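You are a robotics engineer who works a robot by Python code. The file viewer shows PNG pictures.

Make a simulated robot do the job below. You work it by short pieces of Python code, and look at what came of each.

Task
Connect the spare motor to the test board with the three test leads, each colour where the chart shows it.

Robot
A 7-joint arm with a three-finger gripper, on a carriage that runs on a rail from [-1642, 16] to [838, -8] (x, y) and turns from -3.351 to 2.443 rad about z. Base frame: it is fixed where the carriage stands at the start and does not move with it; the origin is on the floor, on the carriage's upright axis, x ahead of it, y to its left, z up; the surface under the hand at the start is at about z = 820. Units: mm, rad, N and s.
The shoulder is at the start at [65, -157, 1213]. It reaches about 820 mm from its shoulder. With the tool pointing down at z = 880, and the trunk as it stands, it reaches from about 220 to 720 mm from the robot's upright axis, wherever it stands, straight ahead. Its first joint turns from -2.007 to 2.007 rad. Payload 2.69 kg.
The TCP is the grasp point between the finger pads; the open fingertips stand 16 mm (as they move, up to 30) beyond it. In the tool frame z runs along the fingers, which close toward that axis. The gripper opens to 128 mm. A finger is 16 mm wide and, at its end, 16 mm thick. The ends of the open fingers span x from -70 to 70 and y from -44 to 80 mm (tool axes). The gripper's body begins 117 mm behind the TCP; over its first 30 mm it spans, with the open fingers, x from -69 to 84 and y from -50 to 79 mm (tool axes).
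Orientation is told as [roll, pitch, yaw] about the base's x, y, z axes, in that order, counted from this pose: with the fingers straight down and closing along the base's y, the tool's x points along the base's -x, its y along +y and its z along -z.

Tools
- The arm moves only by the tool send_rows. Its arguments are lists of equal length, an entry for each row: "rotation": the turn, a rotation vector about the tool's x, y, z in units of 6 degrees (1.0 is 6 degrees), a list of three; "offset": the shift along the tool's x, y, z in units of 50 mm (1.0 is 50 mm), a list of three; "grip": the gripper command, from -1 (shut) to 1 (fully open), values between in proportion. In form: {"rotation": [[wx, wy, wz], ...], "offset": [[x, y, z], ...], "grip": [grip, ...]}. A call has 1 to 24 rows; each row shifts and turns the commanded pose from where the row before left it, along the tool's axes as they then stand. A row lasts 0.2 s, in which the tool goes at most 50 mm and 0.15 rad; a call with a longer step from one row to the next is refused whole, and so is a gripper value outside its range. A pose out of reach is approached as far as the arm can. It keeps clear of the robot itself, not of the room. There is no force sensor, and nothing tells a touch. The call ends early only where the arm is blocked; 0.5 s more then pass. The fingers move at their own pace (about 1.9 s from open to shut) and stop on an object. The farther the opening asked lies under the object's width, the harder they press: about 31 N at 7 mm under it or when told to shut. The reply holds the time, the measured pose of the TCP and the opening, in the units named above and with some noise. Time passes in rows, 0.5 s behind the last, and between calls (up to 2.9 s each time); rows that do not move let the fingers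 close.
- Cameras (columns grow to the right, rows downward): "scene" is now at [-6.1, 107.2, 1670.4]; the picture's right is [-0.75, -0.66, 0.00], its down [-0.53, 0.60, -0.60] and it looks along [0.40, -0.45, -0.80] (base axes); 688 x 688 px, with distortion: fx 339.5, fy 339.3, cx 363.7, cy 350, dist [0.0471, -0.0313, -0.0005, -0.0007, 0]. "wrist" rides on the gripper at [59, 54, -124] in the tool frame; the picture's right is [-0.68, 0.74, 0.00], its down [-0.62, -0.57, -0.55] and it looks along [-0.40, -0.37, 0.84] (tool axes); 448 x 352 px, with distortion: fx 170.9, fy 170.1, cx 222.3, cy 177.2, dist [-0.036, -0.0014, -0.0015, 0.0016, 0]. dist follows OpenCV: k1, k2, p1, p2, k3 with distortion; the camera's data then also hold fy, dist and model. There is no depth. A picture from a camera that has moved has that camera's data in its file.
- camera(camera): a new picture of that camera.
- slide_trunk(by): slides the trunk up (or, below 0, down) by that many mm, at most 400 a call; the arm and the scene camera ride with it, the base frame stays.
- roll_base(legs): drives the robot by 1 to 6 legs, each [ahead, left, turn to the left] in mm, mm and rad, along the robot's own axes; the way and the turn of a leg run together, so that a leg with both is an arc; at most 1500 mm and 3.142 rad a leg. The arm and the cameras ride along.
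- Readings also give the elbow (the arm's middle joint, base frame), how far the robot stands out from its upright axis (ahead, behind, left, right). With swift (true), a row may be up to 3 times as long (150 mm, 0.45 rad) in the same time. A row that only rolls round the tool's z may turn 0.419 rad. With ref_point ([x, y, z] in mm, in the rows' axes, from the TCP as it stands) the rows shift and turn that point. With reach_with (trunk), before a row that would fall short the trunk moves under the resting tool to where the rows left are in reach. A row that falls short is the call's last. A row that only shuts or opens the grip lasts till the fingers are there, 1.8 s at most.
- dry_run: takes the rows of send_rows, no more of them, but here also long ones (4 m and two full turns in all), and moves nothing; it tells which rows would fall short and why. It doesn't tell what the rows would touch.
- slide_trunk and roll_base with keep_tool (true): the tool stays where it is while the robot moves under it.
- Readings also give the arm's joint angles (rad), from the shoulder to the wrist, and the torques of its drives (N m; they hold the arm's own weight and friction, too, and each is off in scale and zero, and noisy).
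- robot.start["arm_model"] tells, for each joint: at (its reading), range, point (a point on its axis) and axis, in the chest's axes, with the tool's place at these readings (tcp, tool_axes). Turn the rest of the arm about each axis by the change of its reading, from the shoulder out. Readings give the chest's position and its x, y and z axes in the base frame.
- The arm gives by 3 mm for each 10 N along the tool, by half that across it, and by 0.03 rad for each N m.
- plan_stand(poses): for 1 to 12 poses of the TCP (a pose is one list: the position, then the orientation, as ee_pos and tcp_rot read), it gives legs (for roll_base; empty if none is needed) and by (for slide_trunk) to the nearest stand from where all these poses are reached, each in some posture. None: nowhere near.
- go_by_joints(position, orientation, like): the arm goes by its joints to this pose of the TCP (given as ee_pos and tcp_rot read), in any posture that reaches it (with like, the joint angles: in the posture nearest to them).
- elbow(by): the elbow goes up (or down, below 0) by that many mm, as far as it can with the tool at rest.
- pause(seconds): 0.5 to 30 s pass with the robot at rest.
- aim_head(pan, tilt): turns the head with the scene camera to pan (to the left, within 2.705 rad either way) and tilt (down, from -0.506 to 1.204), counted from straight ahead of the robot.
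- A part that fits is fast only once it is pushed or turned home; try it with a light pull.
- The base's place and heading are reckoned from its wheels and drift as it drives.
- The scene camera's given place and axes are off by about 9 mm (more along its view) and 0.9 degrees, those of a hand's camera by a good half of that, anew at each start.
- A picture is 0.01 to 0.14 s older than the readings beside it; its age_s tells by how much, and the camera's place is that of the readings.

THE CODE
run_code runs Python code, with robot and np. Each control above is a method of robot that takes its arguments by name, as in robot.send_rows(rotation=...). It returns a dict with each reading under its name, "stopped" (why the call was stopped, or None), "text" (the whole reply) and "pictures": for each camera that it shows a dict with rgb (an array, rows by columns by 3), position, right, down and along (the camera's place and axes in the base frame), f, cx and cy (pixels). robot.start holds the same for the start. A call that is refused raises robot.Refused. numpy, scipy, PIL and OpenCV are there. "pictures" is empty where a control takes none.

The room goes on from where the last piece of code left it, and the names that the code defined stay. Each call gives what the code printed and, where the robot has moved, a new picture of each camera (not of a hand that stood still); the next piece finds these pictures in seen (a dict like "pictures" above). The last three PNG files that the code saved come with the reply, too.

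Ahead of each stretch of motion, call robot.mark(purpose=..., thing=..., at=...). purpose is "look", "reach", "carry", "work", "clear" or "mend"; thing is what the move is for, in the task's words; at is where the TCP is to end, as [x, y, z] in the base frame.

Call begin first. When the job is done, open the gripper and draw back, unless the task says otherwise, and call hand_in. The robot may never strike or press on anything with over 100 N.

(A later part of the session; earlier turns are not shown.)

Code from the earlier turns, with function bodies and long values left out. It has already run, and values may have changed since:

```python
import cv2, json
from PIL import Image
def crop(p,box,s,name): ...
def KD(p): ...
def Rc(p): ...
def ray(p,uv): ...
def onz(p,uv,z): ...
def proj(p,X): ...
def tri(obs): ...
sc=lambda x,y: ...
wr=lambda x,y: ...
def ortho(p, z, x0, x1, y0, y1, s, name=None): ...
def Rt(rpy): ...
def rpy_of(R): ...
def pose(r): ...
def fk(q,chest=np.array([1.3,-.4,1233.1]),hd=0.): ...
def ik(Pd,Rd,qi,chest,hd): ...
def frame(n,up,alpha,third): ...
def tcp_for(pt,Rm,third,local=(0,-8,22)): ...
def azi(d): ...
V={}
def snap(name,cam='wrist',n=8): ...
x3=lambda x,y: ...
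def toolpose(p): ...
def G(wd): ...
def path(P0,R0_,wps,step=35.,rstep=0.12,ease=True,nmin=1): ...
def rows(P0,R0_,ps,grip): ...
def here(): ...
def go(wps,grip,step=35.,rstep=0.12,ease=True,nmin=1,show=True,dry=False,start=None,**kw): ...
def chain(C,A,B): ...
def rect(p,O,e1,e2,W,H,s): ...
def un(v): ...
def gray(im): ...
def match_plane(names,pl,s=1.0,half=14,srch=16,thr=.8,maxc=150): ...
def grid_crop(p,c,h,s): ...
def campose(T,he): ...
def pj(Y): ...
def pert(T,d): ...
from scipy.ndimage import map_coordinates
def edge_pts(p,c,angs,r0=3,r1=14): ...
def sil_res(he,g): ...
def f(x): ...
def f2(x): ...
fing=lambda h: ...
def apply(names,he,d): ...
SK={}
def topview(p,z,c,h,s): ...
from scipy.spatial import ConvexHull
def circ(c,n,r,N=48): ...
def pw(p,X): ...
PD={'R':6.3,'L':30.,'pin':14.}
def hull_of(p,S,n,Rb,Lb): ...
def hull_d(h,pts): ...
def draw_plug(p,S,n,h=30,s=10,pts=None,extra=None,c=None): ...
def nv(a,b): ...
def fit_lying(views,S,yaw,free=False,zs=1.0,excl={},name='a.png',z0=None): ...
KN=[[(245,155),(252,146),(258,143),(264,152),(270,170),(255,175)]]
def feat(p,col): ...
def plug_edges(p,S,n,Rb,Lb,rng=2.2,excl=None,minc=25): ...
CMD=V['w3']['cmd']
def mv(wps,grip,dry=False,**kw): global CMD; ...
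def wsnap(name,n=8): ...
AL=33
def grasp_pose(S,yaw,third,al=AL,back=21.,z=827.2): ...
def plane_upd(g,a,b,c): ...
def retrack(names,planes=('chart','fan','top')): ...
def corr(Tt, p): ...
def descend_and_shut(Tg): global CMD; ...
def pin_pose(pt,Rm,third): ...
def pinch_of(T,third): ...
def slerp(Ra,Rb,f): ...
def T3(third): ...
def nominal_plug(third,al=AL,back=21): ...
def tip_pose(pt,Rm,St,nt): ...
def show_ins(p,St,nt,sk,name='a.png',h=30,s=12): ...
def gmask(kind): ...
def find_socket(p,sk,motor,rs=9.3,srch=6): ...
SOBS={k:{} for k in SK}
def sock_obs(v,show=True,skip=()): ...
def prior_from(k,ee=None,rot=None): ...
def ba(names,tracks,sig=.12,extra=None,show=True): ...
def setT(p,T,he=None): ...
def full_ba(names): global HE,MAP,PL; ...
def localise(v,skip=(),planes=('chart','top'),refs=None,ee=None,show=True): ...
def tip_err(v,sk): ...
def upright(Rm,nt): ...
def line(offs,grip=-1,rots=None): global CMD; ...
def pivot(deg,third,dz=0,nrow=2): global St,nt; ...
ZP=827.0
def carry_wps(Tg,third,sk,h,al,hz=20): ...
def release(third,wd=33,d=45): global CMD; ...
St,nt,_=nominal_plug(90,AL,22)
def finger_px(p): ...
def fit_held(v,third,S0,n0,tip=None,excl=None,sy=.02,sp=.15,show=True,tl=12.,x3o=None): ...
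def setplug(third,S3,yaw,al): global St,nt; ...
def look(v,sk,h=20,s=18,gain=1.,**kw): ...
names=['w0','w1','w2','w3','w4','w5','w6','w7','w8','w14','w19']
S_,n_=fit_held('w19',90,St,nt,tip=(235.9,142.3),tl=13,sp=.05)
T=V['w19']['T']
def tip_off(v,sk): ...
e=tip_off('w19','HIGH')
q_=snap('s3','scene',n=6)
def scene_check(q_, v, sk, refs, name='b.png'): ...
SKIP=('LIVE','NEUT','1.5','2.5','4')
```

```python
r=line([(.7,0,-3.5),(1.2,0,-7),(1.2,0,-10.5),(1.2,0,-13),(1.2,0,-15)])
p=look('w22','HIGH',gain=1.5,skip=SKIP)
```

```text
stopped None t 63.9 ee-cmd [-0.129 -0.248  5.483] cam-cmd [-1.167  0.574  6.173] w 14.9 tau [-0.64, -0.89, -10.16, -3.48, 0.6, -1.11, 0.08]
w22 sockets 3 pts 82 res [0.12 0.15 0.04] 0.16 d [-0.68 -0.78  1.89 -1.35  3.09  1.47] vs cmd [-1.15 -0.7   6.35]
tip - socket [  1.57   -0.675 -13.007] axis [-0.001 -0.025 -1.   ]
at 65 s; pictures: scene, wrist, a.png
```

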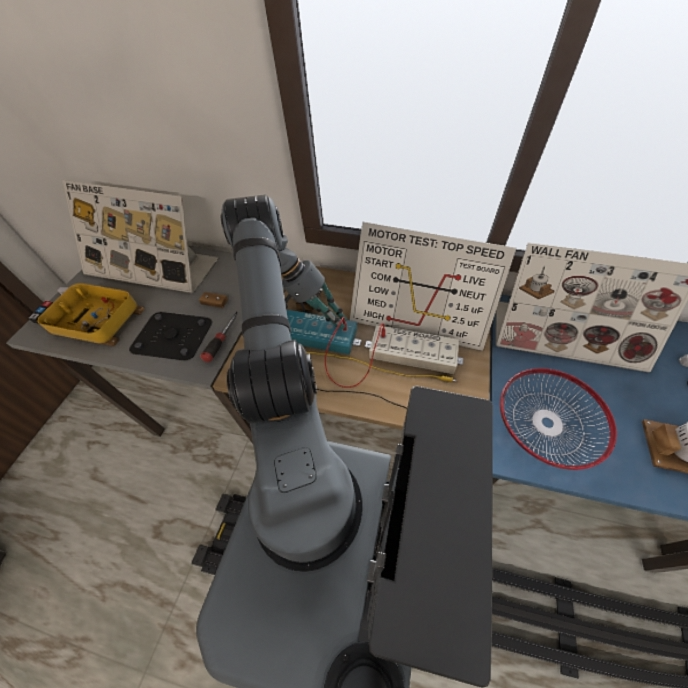

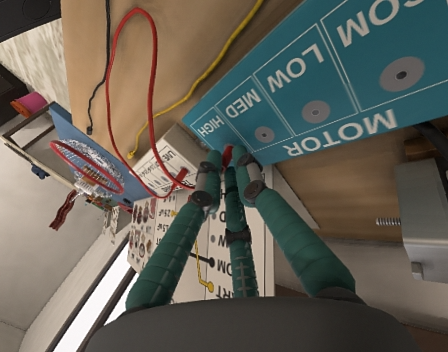

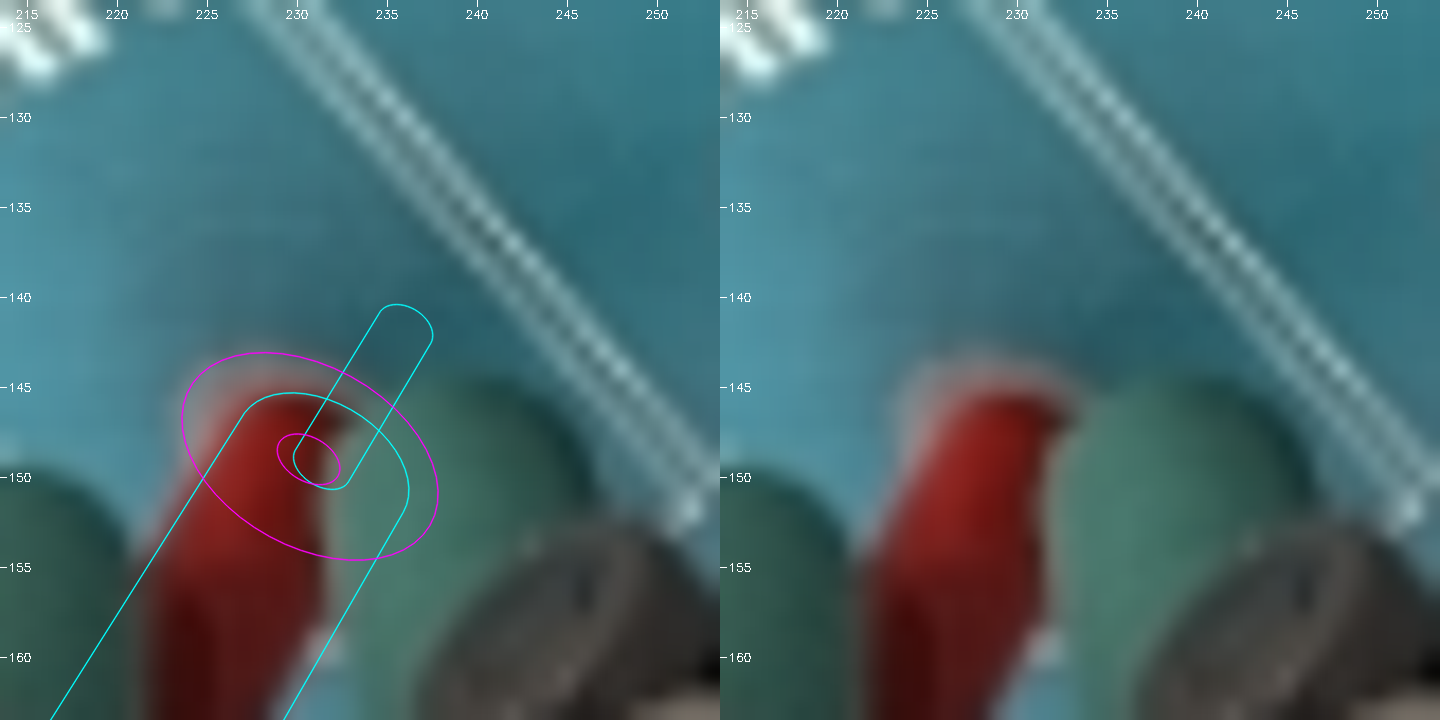

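```python
def pull(v,vnew,sk,base,**kw):
    T=V[v]['T'];comp=(T[0]-CMD[0])[2]-base
    robot.mark(purpose='work',thing='light pull on the plug in '+sk,at=(CMD[0]+[0,0,comp+2]).tolist())
    line([(0,0,comp*.5),(0,0,comp),(0,0,comp+2)])
    p=look(vnew,sk,**kw);print('tool rose by',(tip_off(vnew,sk)-tip_off(v,sk)).round(2));return p
p=pull('w22','w23','HIGH',.3,gain=1.5,skip=SKIP)
T=p['T'];print('true shoulder',T3(90).T@T[1].T@(SK['HIGH']-T[0]))
```

```text
stopped None t 65.8 ee-cmd [-0.529 -0.548 -2.372] cam-cmd [-2.139 -0.311 -2.752] w 14.9 tau [-0.17, -0.06, -16.21, -3.87, -0.73, 0.41, 0.03]
w23 sockets 3 pts 81 res [0.07 0.15 0.02] 0.18 d [-0.66 -0.58  0.53 -0.73 -0.36  1.37] vs cmd [-1.69 -0.91 -1.41]
tip - socket [  1.802  -0.759 -13.013] axis [ 0.013 -0.022 -1.   ]
tool rose by [ 0.23 -0.08 -0.01]
true shoulder [-0.873  4.068 48.101]
at 67 s; pictures: scene, wrist, a.png
```

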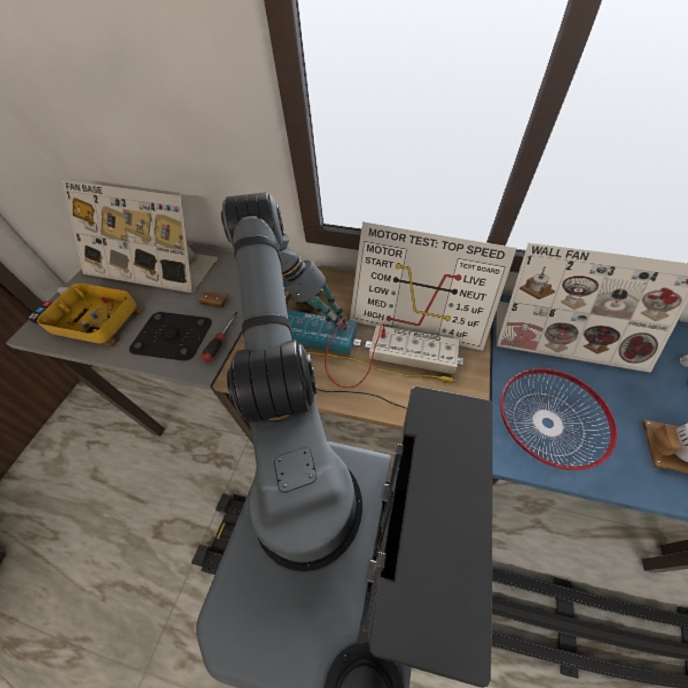

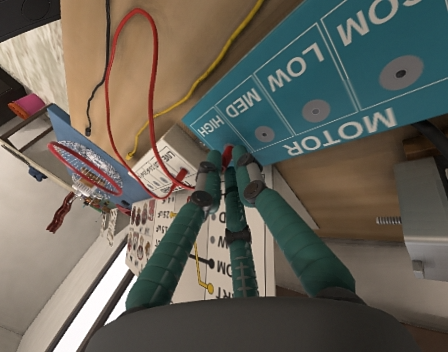

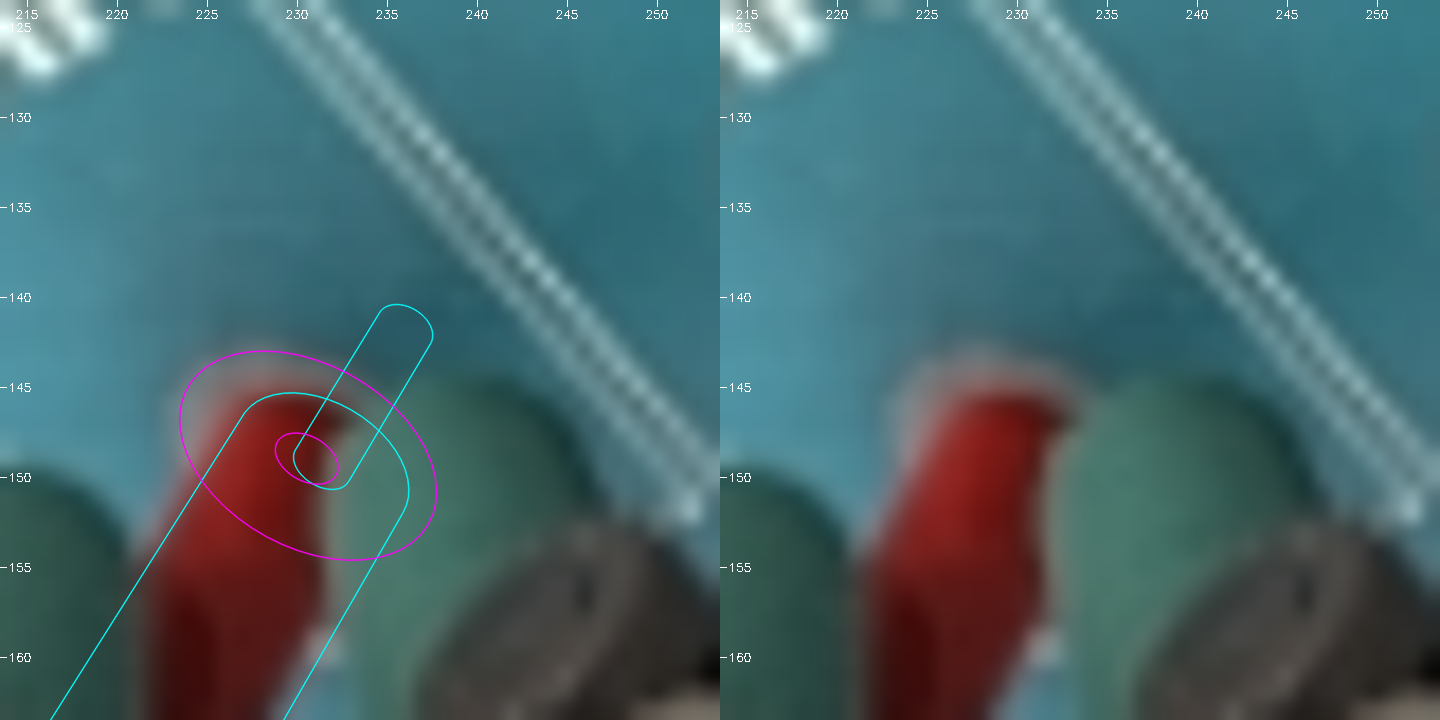

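```python
COL='k';xk=fit_lying(['w2','w3','w4','w6'],(167,-342,827),np.pi,False,2,{},None,z0=827)
Pg,Rg=grasp_pose(xk[:3],xk[3],330,back=21,z=827.5)
r=release(90)
p=wsnap('w24',n=4);localise('w24',skip=SKIP+('HIGH',));crop(p,(130,0,330,220),5,'a.png')
W=[(np.array([560,-490,1025.]),slerp(CMD[1],Rg,.2)),(np.array([370,-385,1005.]),slerp(CMD[1],Rg,.65)),(Pg+[25,0,65],Rg),(Pg+[0,0,13],Rg)]
mv(W,G(33),dry=True,step=35)
q=np.array(r['joint angles'])
for pz,rz in path(*CMD,W,35)[::2]:
    q,e=ik(pz,rz,q,(392,-3,1231),-.007);print('   ',q.round(2),round(e,1))
W2=carry_wps((Pg,Rg),330,'NEUT',180,AL);print(robot.dry_run(**rows(*CMD,W+[(Pg,Rg)]+W2,0))['text'])
```

```text
S [ 167.099 -342.494  826.52 ] yaw/pitch [178.974  -0.422] R,L [ 6.042 29.459] n [39, 32, 32, 47] rms px 0.24599999999999997
stopped None t 68.4 ee-cmd [-1.108 -0.787 -0.018] cam-cmd [-1.491 -0.01   0.713] w 32.6 tau [0.78, -0.49, -14.51, -4.16, -0.75, 0.48, 0.01]
w24 sockets 4 pts 64 res [0.05 0.06 0.04 1.61] 0.14 d [ 0.01  0.4   0.48 -0.3  -1.57  2.79] vs cmd [-0.98  0.1   0.74]
17 every row is in reach
    [ 0.99  0.09  1.04  1.32 -0.93  1.36  0.38] 0.0
    [ 0.99  0.09  0.85  1.55 -0.98  1.4   0.25] 0.0
    [ 1.    0.11  0.76  1.8  -1.03  1.29  0.26] 0.0
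    [ 1.05  0.13  0.71  2.07 -1.14  1.14  0.32] 0.0
    [ 1.13  0.14  0.71  2.3  -1.36  1.03  0.45] 0.0
    [ 1.24  0.12  0.8   2.45 -1.65  1.01  0.63] 0.0
    [ 1.39  0.07  1.03  2.51 -2.01  1.1   0.84] 0.0
    [ 1.53  0.    1.3   2.43 -2.23  1.26  0.85] 0.0
    [ 1.6  -0.01  1.47  2.27 -2.3   1.31  0.84] 0.0
every row is in reach
at 68 s; pictures: scene, wrist, a.png
```

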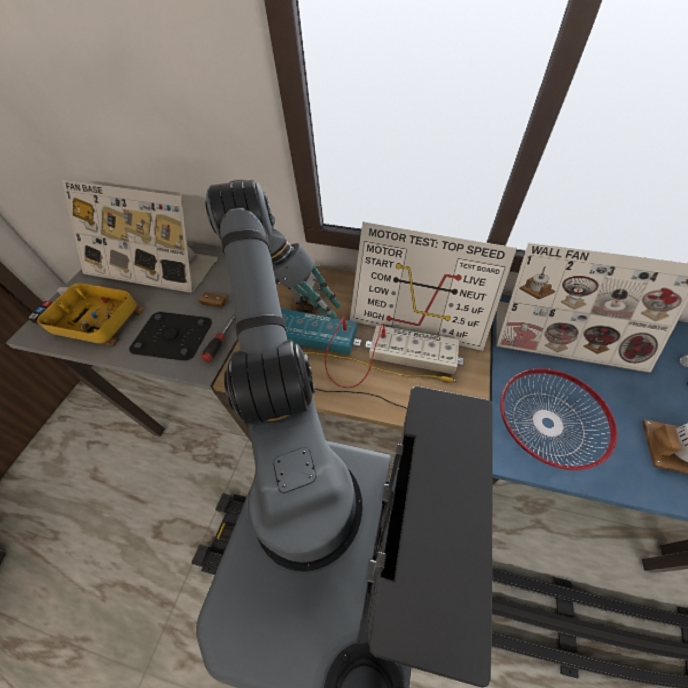

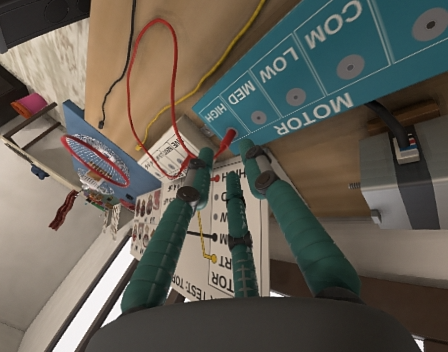

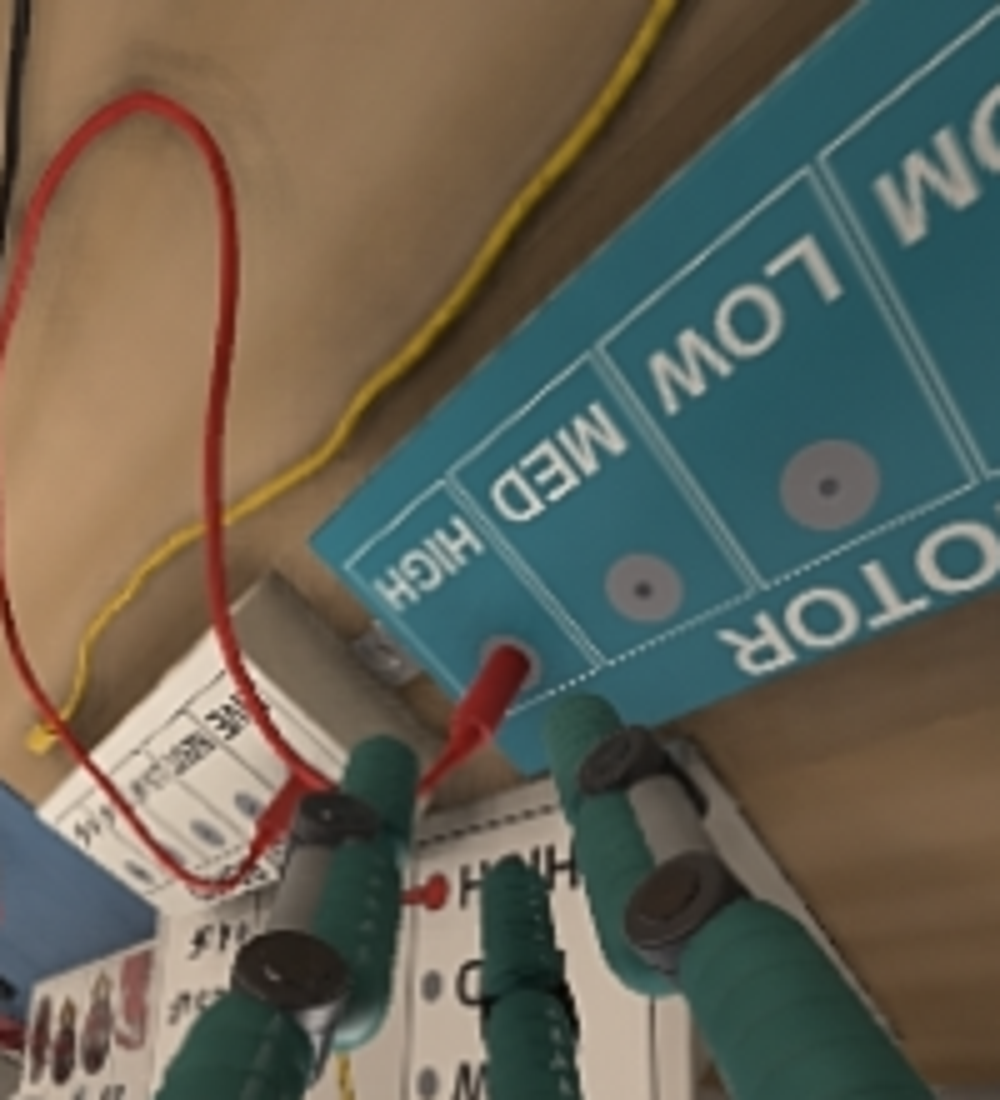

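```python
W=[(np.array([590,-520,1012.]),slerp(CMD[1],Rg,.12)),(np.array([500,-450,1025.]),slerp(CMD[1],Rg,.38)),(np.array([350,-375,990.]),slerp(CMD[1],Rg,.72)),(Pg+[25,0,62],Rg),(Pg+[0,0,13],Rg)]
robot.mark(purpose='reach',thing='black test lead, plug for the test board',at=Pg.tolist())
r=mv(W,G(33),step=35)
p=wsnap('w25',n=4);localise('w25',planes=('fan',))
COL='k';xk2=fit_lying(['w25'],xk[:3],xk[3],False,.3,{'w25':KN},None,z0=xk[2])
Image.fromarray(np.hstack([draw_plug(p,xk[:3],nv(*xk[3:5]),h=25,s=12),grid_crop(p,pw(p,xk[:3]-10*nv(*xk[3:5]))[0],25,12)])).save('a.png')
```

```text
rows 17 stopped None t 72.1 ee [202.8, -345.7, 859.9] w 32.6
 cam-tcp [ 203.272 -345.954  860.608] err [-2.768 -2.763 -0.728] rot err deg [-0.021  0.354 -0.087]
 q [1.63, -0.052, 1.473, 2.255, -2.269, 1.295, 0.831] tau [1.0, -0.25, -9.9, 1.79, 0.79, 1.37, -0.01] chest [392.1, -4.0, 1231.5]
w25 sockets 0 pts 116 res [] 0.07 d [ 0.39  0.13 -0.36  0.18  0.93  0.01] vs cmd [-1.92 -1.9  -1.19]
S [ 166.633 -342.036  826.516] yaw/pitch [179.357  -0.087] R,L [ 6.04 29.6 ] n [17] rms px 0.081
at 72 s; pictures: scene, wrist, a.png
```

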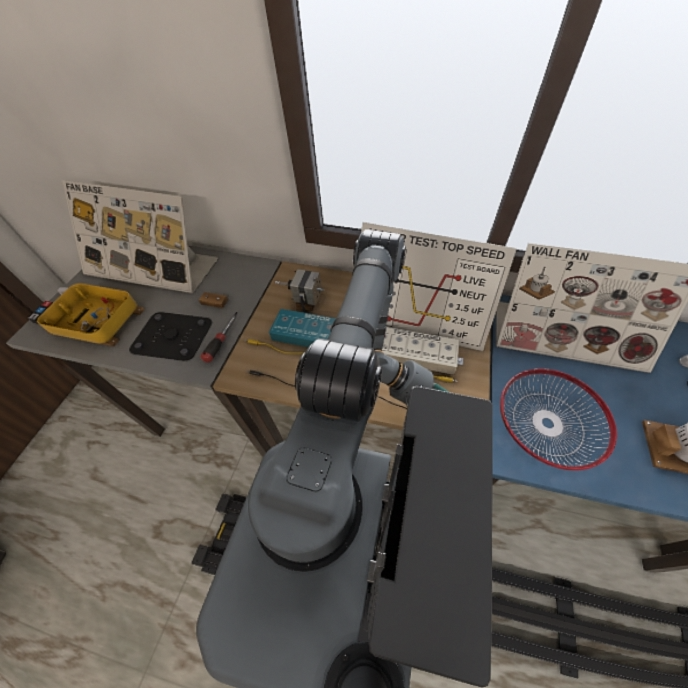

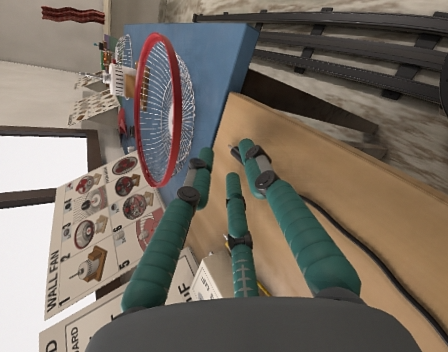

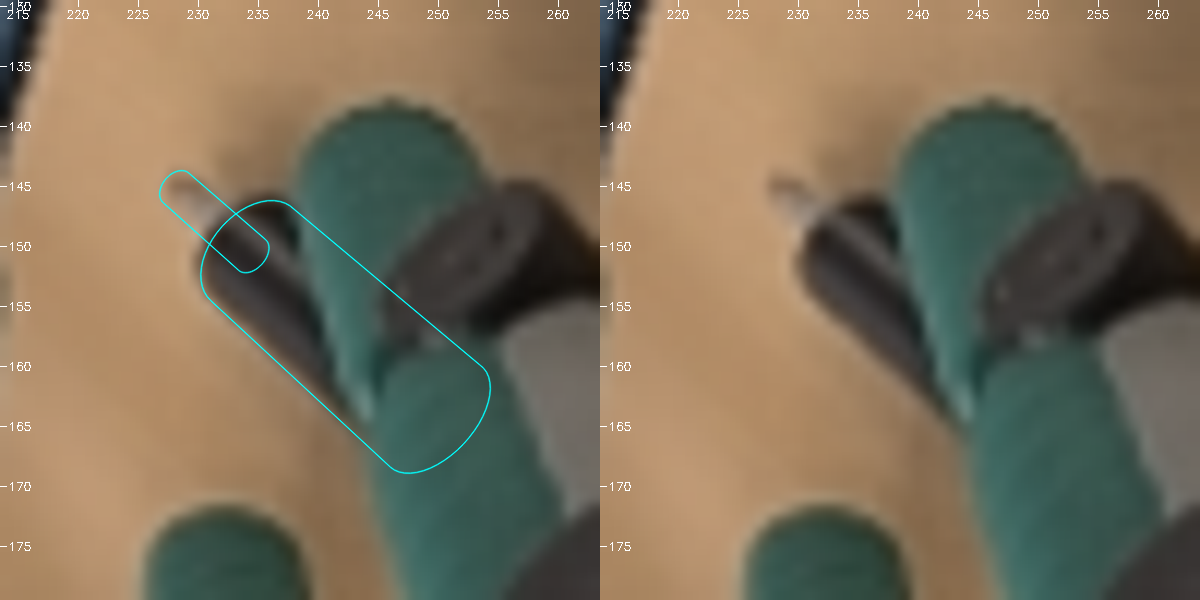

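```python
Tg=corr(grasp_pose((166.8,-342.2,ZP),np.radians(179.1),330,back=20.5,z=826.7),V['w25']);print(Tg[0]-CMD[0])
r=descend_and_shut(Tg)
p=wsnap('w26',n=4);p['mask']=gmask('c');p['closed']=True;localise('w26',planes=('fan',),ee=(r['ee_pos'],r['tcp_rot']))
T=p['T'];St=T[1].T@(np.array([166.8,-342.2,826.6])-T[0]);nt=T[1].T@nv(np.radians(179.1),0);print('from the lying pose',T3(330).T@St,T3(330).T@nt)
S_,n_=fit_held('w26',330,St,nt);Image.fromarray(np.hstack([p['img'],grid_crop(p,(225,152),18,13)])).save('a.png')
```

```text
[  1.121   2.29  -12.607]
None 74.2 [205.5, -343.4, 848.6] [-1.662 -2.498 -0.129] w 16.5 [0.6, -0.23, -9.79, 2.18, 0.91, 1.32, -0.01]
w26 sockets 0 pts 107 res [] 0.07 d [ 0.15  0.05 -0.29  0.19  0.04 -0.56] vs cmd [-1.21 -1.59  0.16]
from the lying pose [ 0.209  2.803 44.967] [-0.003  0.548  0.837]
w26 S3 [ 0.34  3.22 43.99] yaw,alpha [ 0.1 33.8] e 0.18 back 20.7 off [ 0.3 -0.6  0.4] tip3 [ 0.37 11.01 55.62] n 17
at 74 s; pictures: scene, wrist, a.png
```

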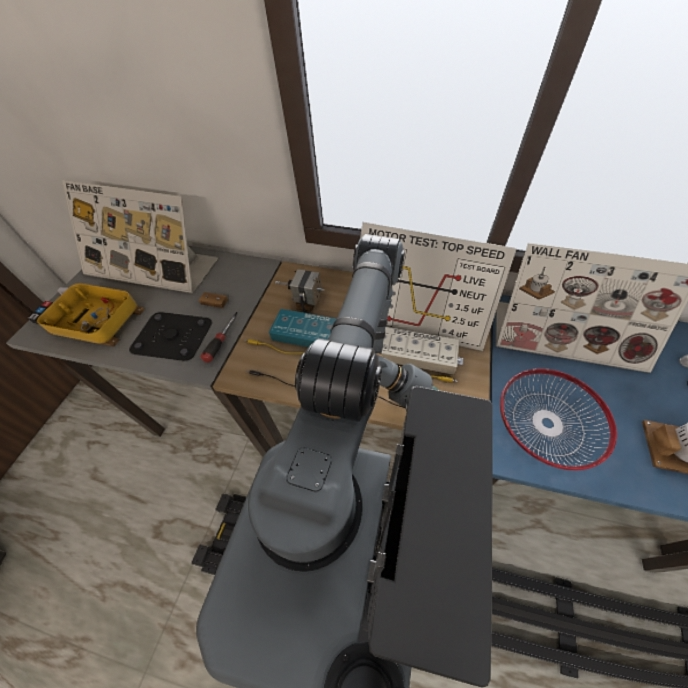

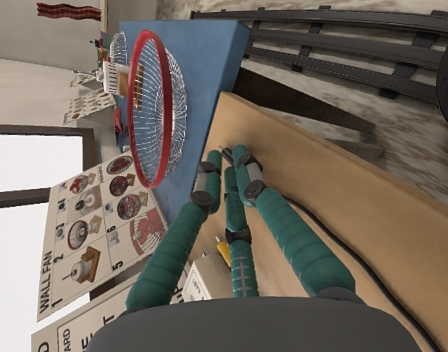

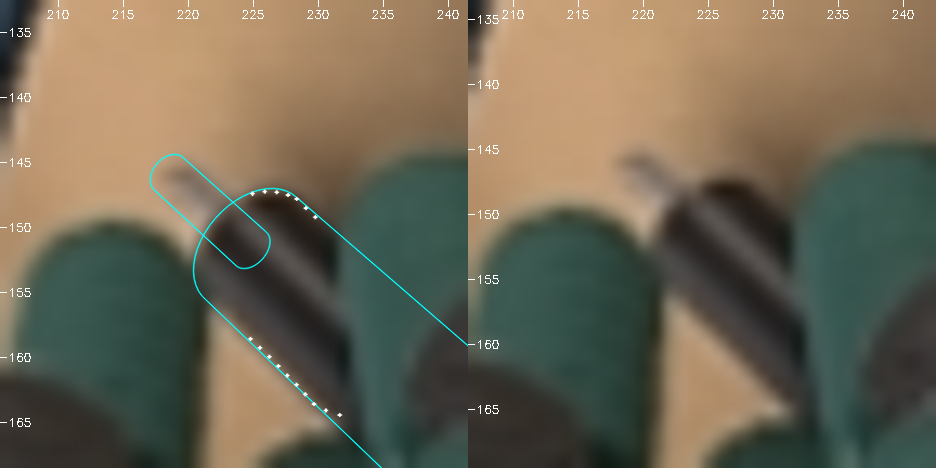

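```python
setplug(330,(.4,3.0,44.7),0,33.4)
W2=carry_wps(CMD,330,'NEUT',180,AL);Ri=upright(frame((0,0,-1),azi(180),AL,330),nt)
W2=W2[:3]+[tip_pose(SK['NEUT']+[-2,3,28],Ri,St,nt),tip_pose(SK['NEUT']+[.5,1,5],Ri,St,nt)]
robot.mark(purpose='carry',thing='black test lead plug to the NEUT socket',at=W2[-1][0].tolist())
r=mv(W2,-1,step=24,rstep=.11)
SKIPN=('LIVE','HIGH','START')
p=look('w27','NEUT',skip=SKIPN);S_,n_=fit_held('w27',330,St,nt,sp=.05);crop(p,(0,0,448,352),3,'b.png')
```

```text
rows 18 stopped None t 78.3 ee [361.7, -539.3, 918.5] w 2.4
 cam-tcp [ 362.101 -541.587  919.573] err [-0.758 -3.252  0.733] rot err deg [-0.281 -0.063 -0.021]
 q [1.724, 0.361, 1.133, 1.386, 0.267, 1.203, -2.323] tau [-0.25, 0.26, -14.8, -3.16, 0.58, 0.9, 0.13] chest [391.7, -4.2, 1231.1]
w27 sockets 6 pts 103 res [0.05 0.03 0.07 0.05 0.06 0.13] 0.15 d [ 0.06 -0.66  0.05 -1.08 -2.34  0.63] vs cmd [-0.67 -2.28  0.2 ]
tip - socket [-0.003 -1.547  5.27 ] axis [ 0.003 -0.005 -1.   ]
w27 S3 [ 0.3  3.  44.7] yaw,alpha [ 0.  33.4] e 0.2 back 21.2 off [ 0.3 -1.   0.6] tip3 [ 0.3  10.71 56.39] n 0
at 78 s; pictures: scene, wrist, a.png, b.png
```

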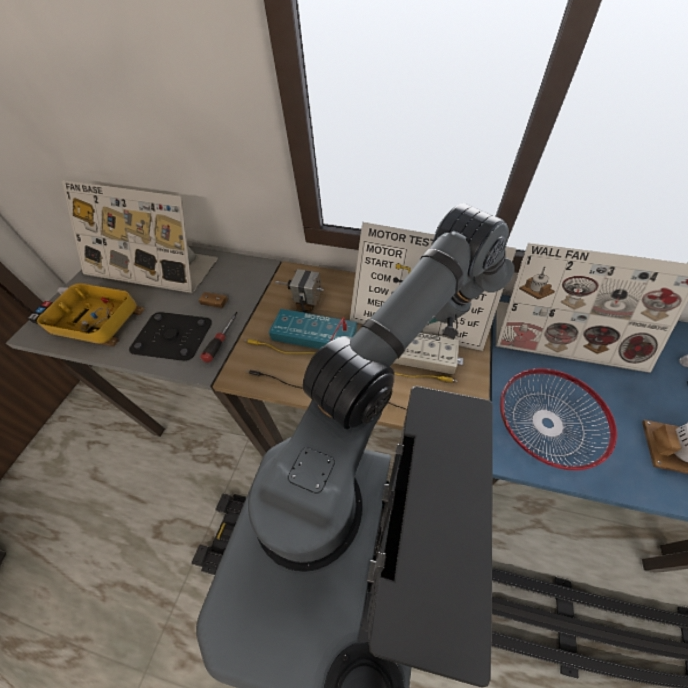

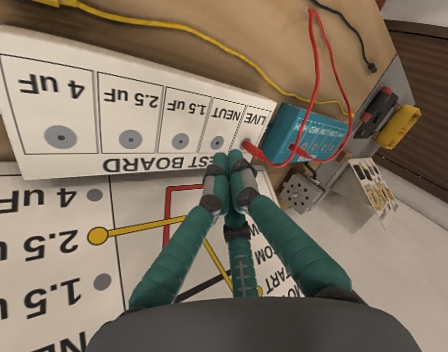

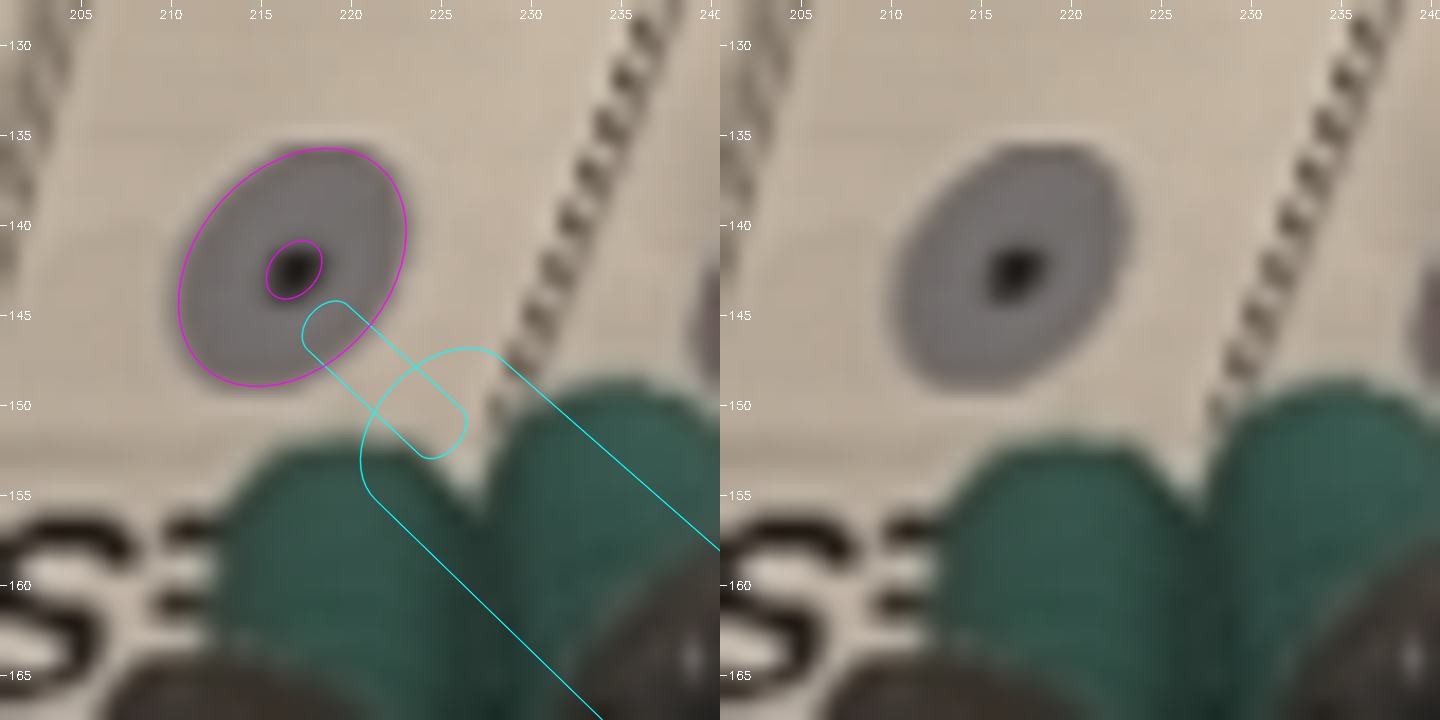

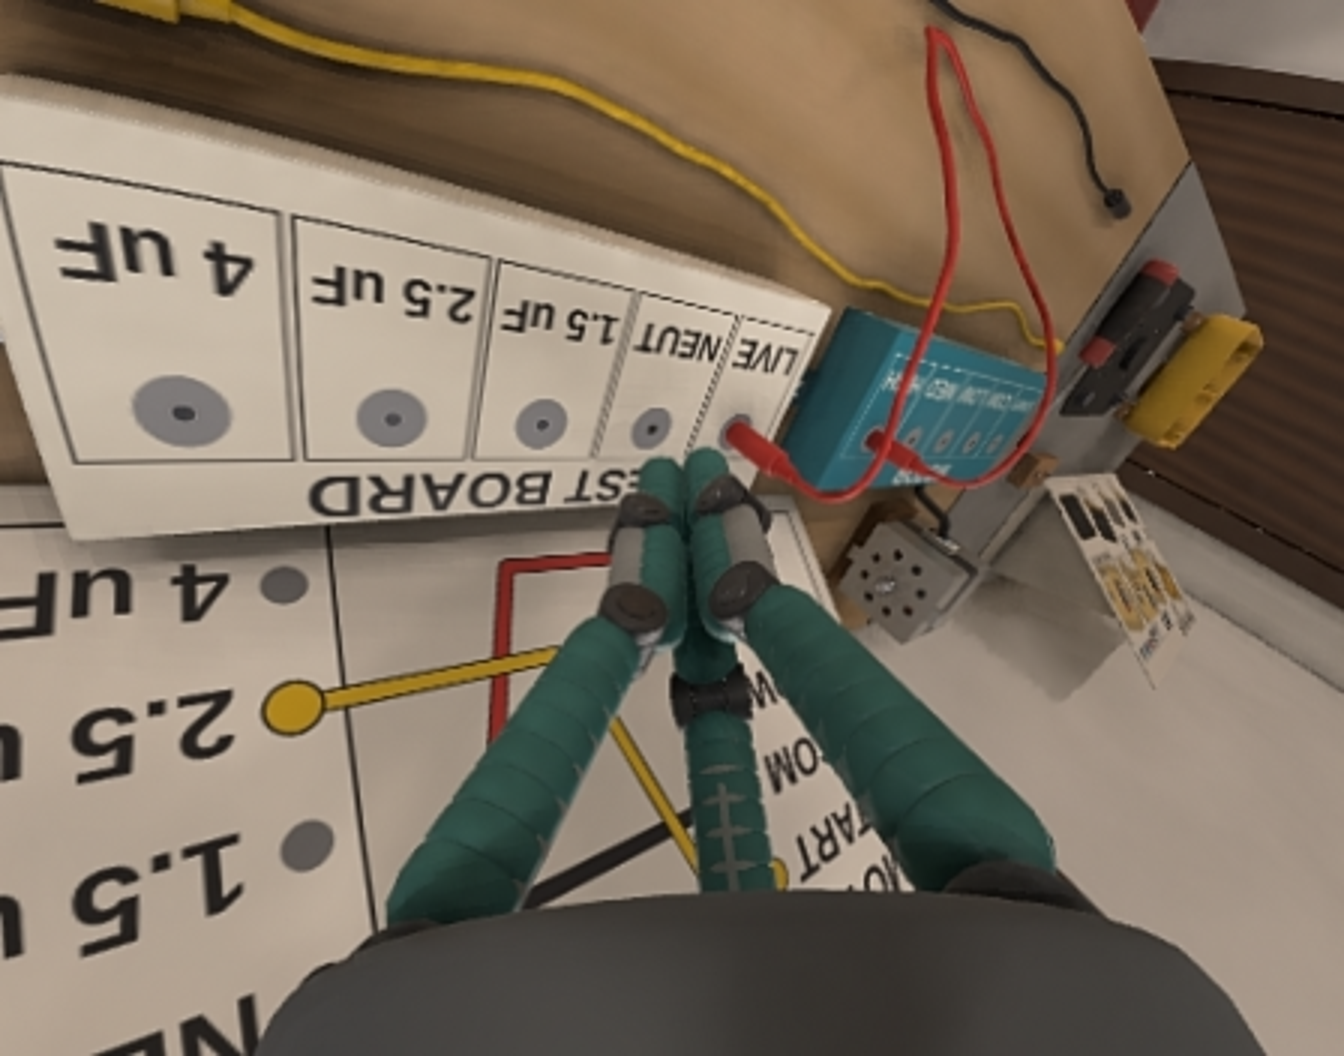

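```python
robot.mark(purpose='mend',thing='black test lead plug that slipped from the fingers',at=Pg.tolist())
R1=CMD[1]
W=[(np.array([330,-505,960.]),slerp(R1,Rg,.15)),(np.array([265,-410,955.]),slerp(R1,Rg,.55)),(np.array([235,-365,915.]),slerp(R1,Rg,.9))]
r=mv(W,G(33),step=30)
p=wsnap('w28',n=4);localise('w28',planes=('fan',),skip=SKIPN);crop(p,(0,0,448,352),3,'b.png')
Image.fromarray(np.hstack([draw_plug(p,xk[:3],nv(*xk[3:5]),h=35,s=10),grid_crop(p,pw(p,xk[:3]-10*nv(*xk[3:5]))[0],35,10)])).save('a.png')
```

```text
rows 13 stopped None t 81.3 ee [233.8, -365.8, 916.1] w 33.2
 cam-tcp [ 233.516 -365.96   916.946] err [-1.484 -0.96   1.946] rot err deg [-0.073  0.147  0.157]
 q [0.143, 1.873, 1.152, 1.688, -1.951, 0.873, -0.113] tau [-0.14, -0.07, -14.44, -3.53, -0.53, 1.1, 0.1] chest [392.5, -4.3, 1229.7]
w28 sockets 1 pts 110 res [0.01] 0.06 d [-0.21 -0.24 -0.66  0.47 -1.07  2.21] vs cmd [-1.24 -0.92  0.51]
at 81 s; pictures: scene, wrist, b.png, a.png
```

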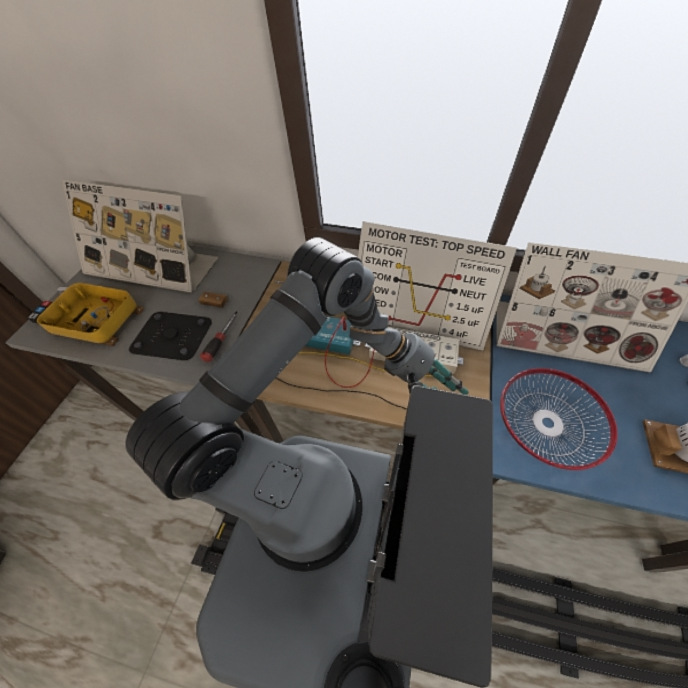

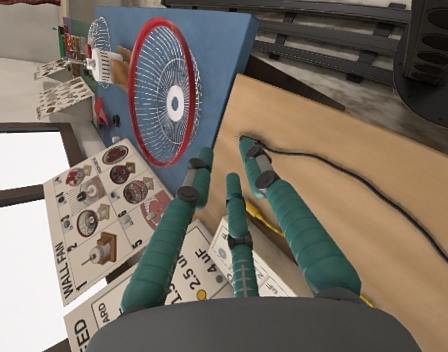

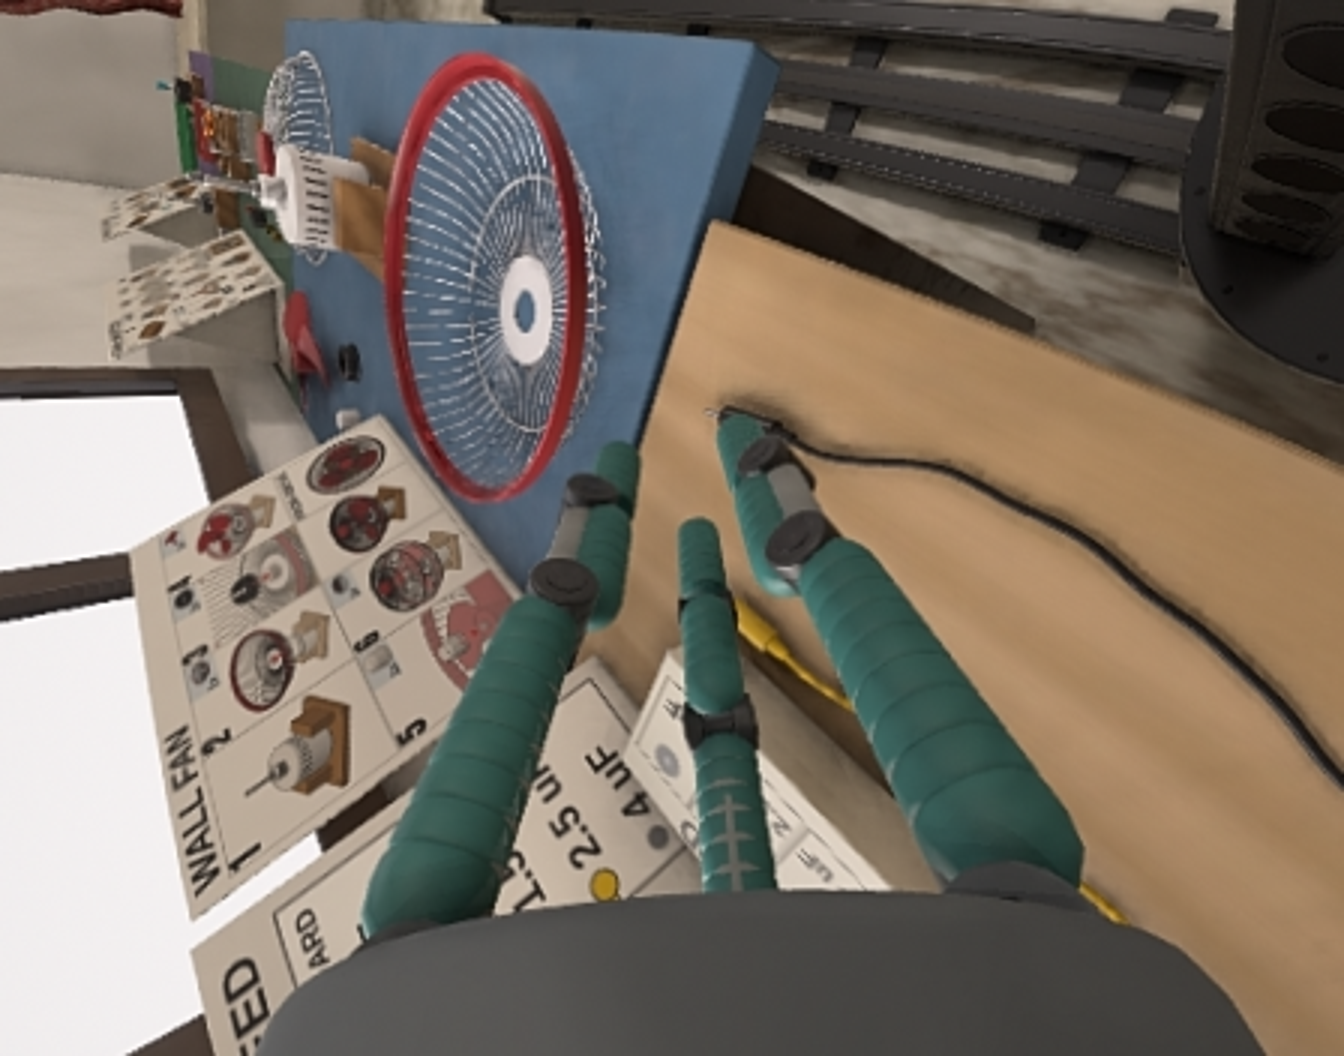

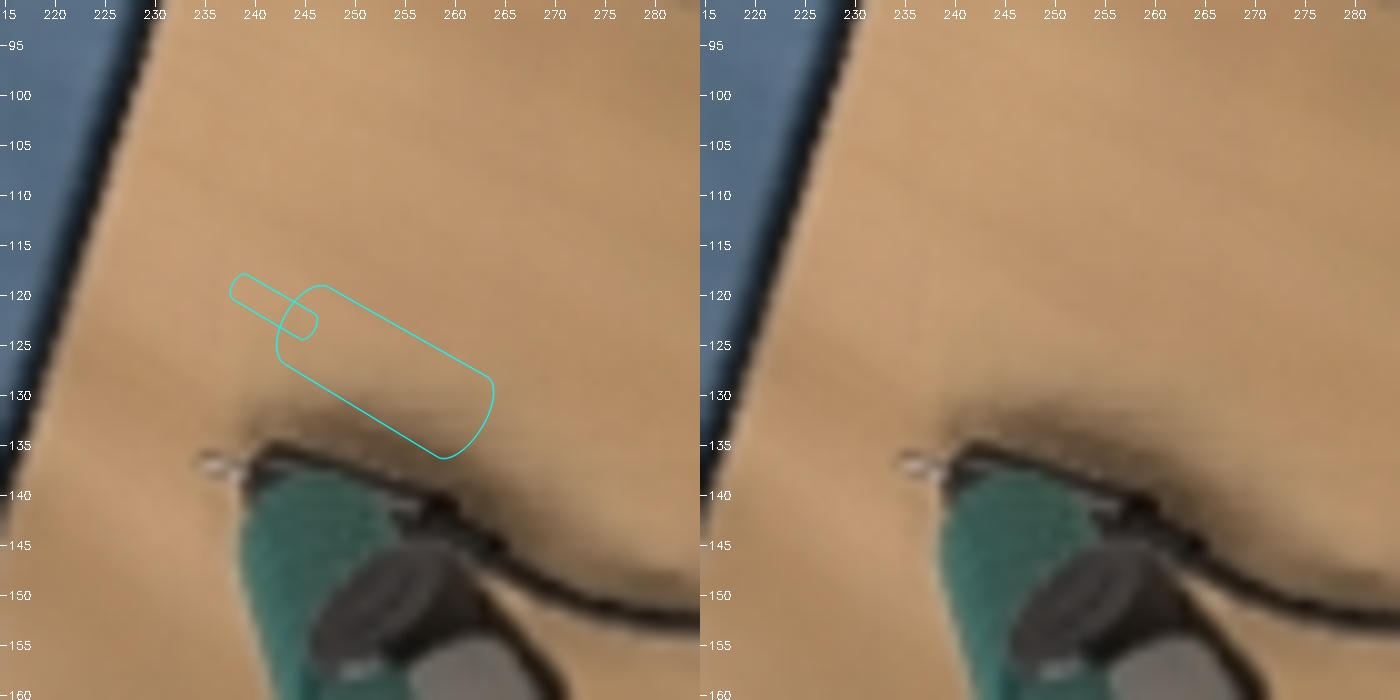

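```python
p=V['w28'];a=onz(p,(235.2,137.1),826.6);b=onz(p,(264.5,145.8),826.6);n=un(a-b);print(a,b,np.linalg.norm(a-b),np.degrees(np.arctan2(n[1],n[0])))
KN2=[[(245,152),(252,143.5),(258,143.5),(264,152),(270,170),(255,175)]]
COL='k';xk=fit_lying(['w28'],a-12.5*n,np.arctan2(n[1],n[0]),False,.2,{'w28':KN2},'b.png',z0=826.6)
Pg,Rg=grasp_pose(xk[:3],xk[3],330,back=20,z=826.5)
Th=corr((Pg+[0,0,13],Rg),p)
r=mv([(Th[0]+[8,0,22],slerp(CMD[1],Rg,.8)),Th],G(33),step=20)
p=wsnap('w29',n=4);localise('w29',planes=('fan',),skip=SKIPN)
xk2=fit_lying(['w29'],xk[:3],xk[3],False,.2,{'w29':KN},None,z0=826.6)
xk3=fit_lying(['w28','w29'],xk[:3],xk[3],False,1,{'w29':KN,'w28':KN2},None,z0=826.6)
Image.fromarray(np.hstack([draw_plug(p,xk3[:3],nv(*xk3[3:5]),h=25,s=12),grid_crop(p,pw(p,xk3[:3]-10*nv(*xk3[3:5]))[0],25,12)])).save('a.png')
```

```text
[ 158.716 -368.295  826.6  ] [ 210.319 -356.365  826.6  ] 52.96322525063628 -166.98235935661666
S [ 170.818 -364.533  826.597] yaw/pitch [-169.111   -0.132] R,L [ 6.048 29.582] n [10] rms px 0.207
rows 5 stopped None t 82.6 ee [208.3, -357.8, 858.6] w 33.2
 cam-tcp [ 207.372 -357.832  859.516] err [-1.954 -1.389 -0.306] rot err deg [-0.083  0.236 -0.156]
 q [-0.061, 2.114, 1.429, 1.548, -2.429, 1.054, 0.075] tau [-0.12, 0.03, -14.54, -2.88, -0.3, 1.39, 0.08] chest [392.4, -4.2, 1229.7]
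w29 sockets 1 pts 110 res [0.02] 0.06 d [-0.05 -0.02  0.35  0.65  0.98 -0.63] vs cmd [-1.19 -1.08 -0.24]
S [ 170.963 -365.188  826.591] yaw/pitch [-167.12    -0.091] R,L [ 5.99 29.6 ] n [22] rms px 0.093
S [ 170.973 -364.995  826.721] yaw/pitch [-167.73   -0.07] R,L [ 5.995 29.581] n [11, 22] rms px 0.159
at 83 s; pictures: scene, wrist, b.png, a.png
```

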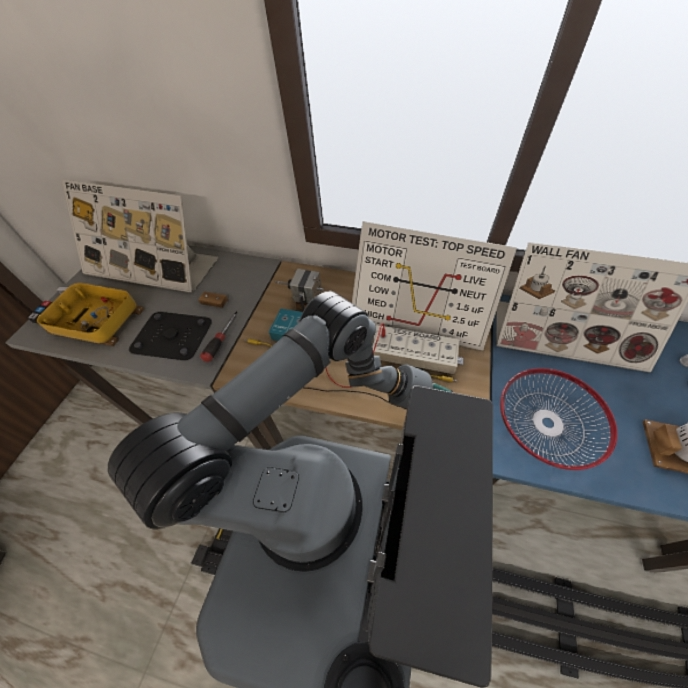

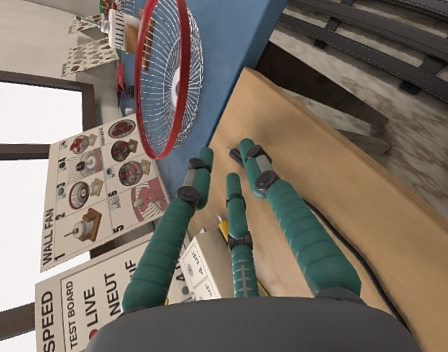

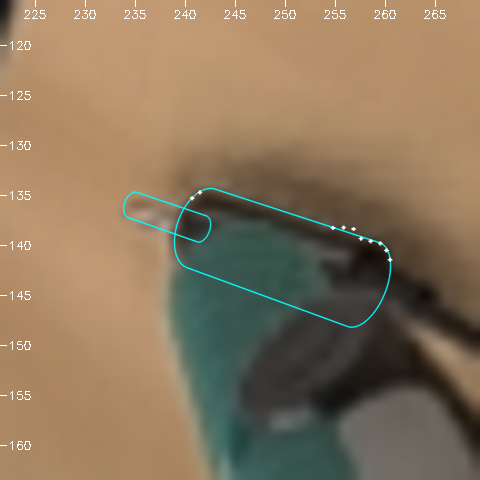

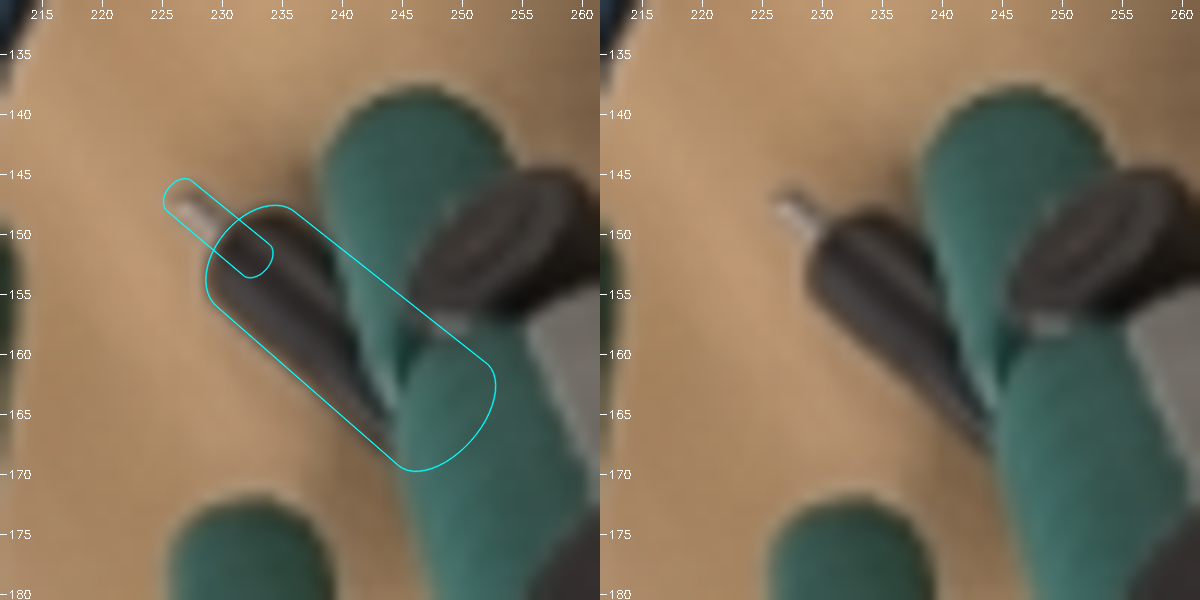

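```python
Sk=np.array([171,-365.1,826.65]);yk=np.radians(-167.4)
Tg=corr(grasp_pose(Sk,yk,330,back=20,z=824.0),V['w29']);print(Tg[0]-CMD[0])
r=descend_and_shut(Tg)
p=wsnap('w30',n=4);p['mask']=gmask('c');p['closed']=True;localise('w30',planes=('fan',),ee=(r['ee_pos'],r['tcp_rot']),skip=SKIPN)
T=p['T'];St=T[1].T@(Sk-T[0]);nt=T[1].T@nv(yk,0);print('from the lying pose',T3(330).T@St,T3(330).T@nt,'pinch',pinch_of(T,330),'earlier',pinch_of(V['w26']['T'],330),pinch_of(V['w5']['T'],330))
S_,n_=fit_held('w30',330,St,nt);Image.fromarray(np.hstack([p['img'],grid_crop(p,(225,152),18,13),grid_crop(V['w26'],(225,152),18,13)])).save('a.png')
W2=carry_wps(CMD,330,'NEUT',180,AL);mv(W2,-1,dry=True,step=24,rstep=.11)
```

```text
[ -0.098   0.702 -14.748]
None 84.2 [208.4, -355.0, 847.0] [-0.827  0.742  1.926] w 16.5 [0.58, -1.07, -11.15, -2.71, -0.85, -0.7, 0.07]
w30 sockets 0 pts 104 res [] 0.06 d [-0.    0.27  0.86 -2.11  3.65 -1.36] vs cmd [-1.44  1.31  3.26]
from the lying pose [ 2.493  2.293 43.883] [0.004 0.538 0.843] pinch [ 190.113 -358.356  827.636] earlier [ 188.088 -342.257  827.987] [ 209.971 -311.488  827.66 ]
w30 S3 [ 0.27  2.23 44.05] yaw,alpha [-0.1 30.2] e 0.19 back 20.2 off [ 0.3 -0.3  0.2] tip3 [ 0.25  9.28 56.15] n 18
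17 every row is in reach
at 84 s; pictures: scene, wrist, a.png
```

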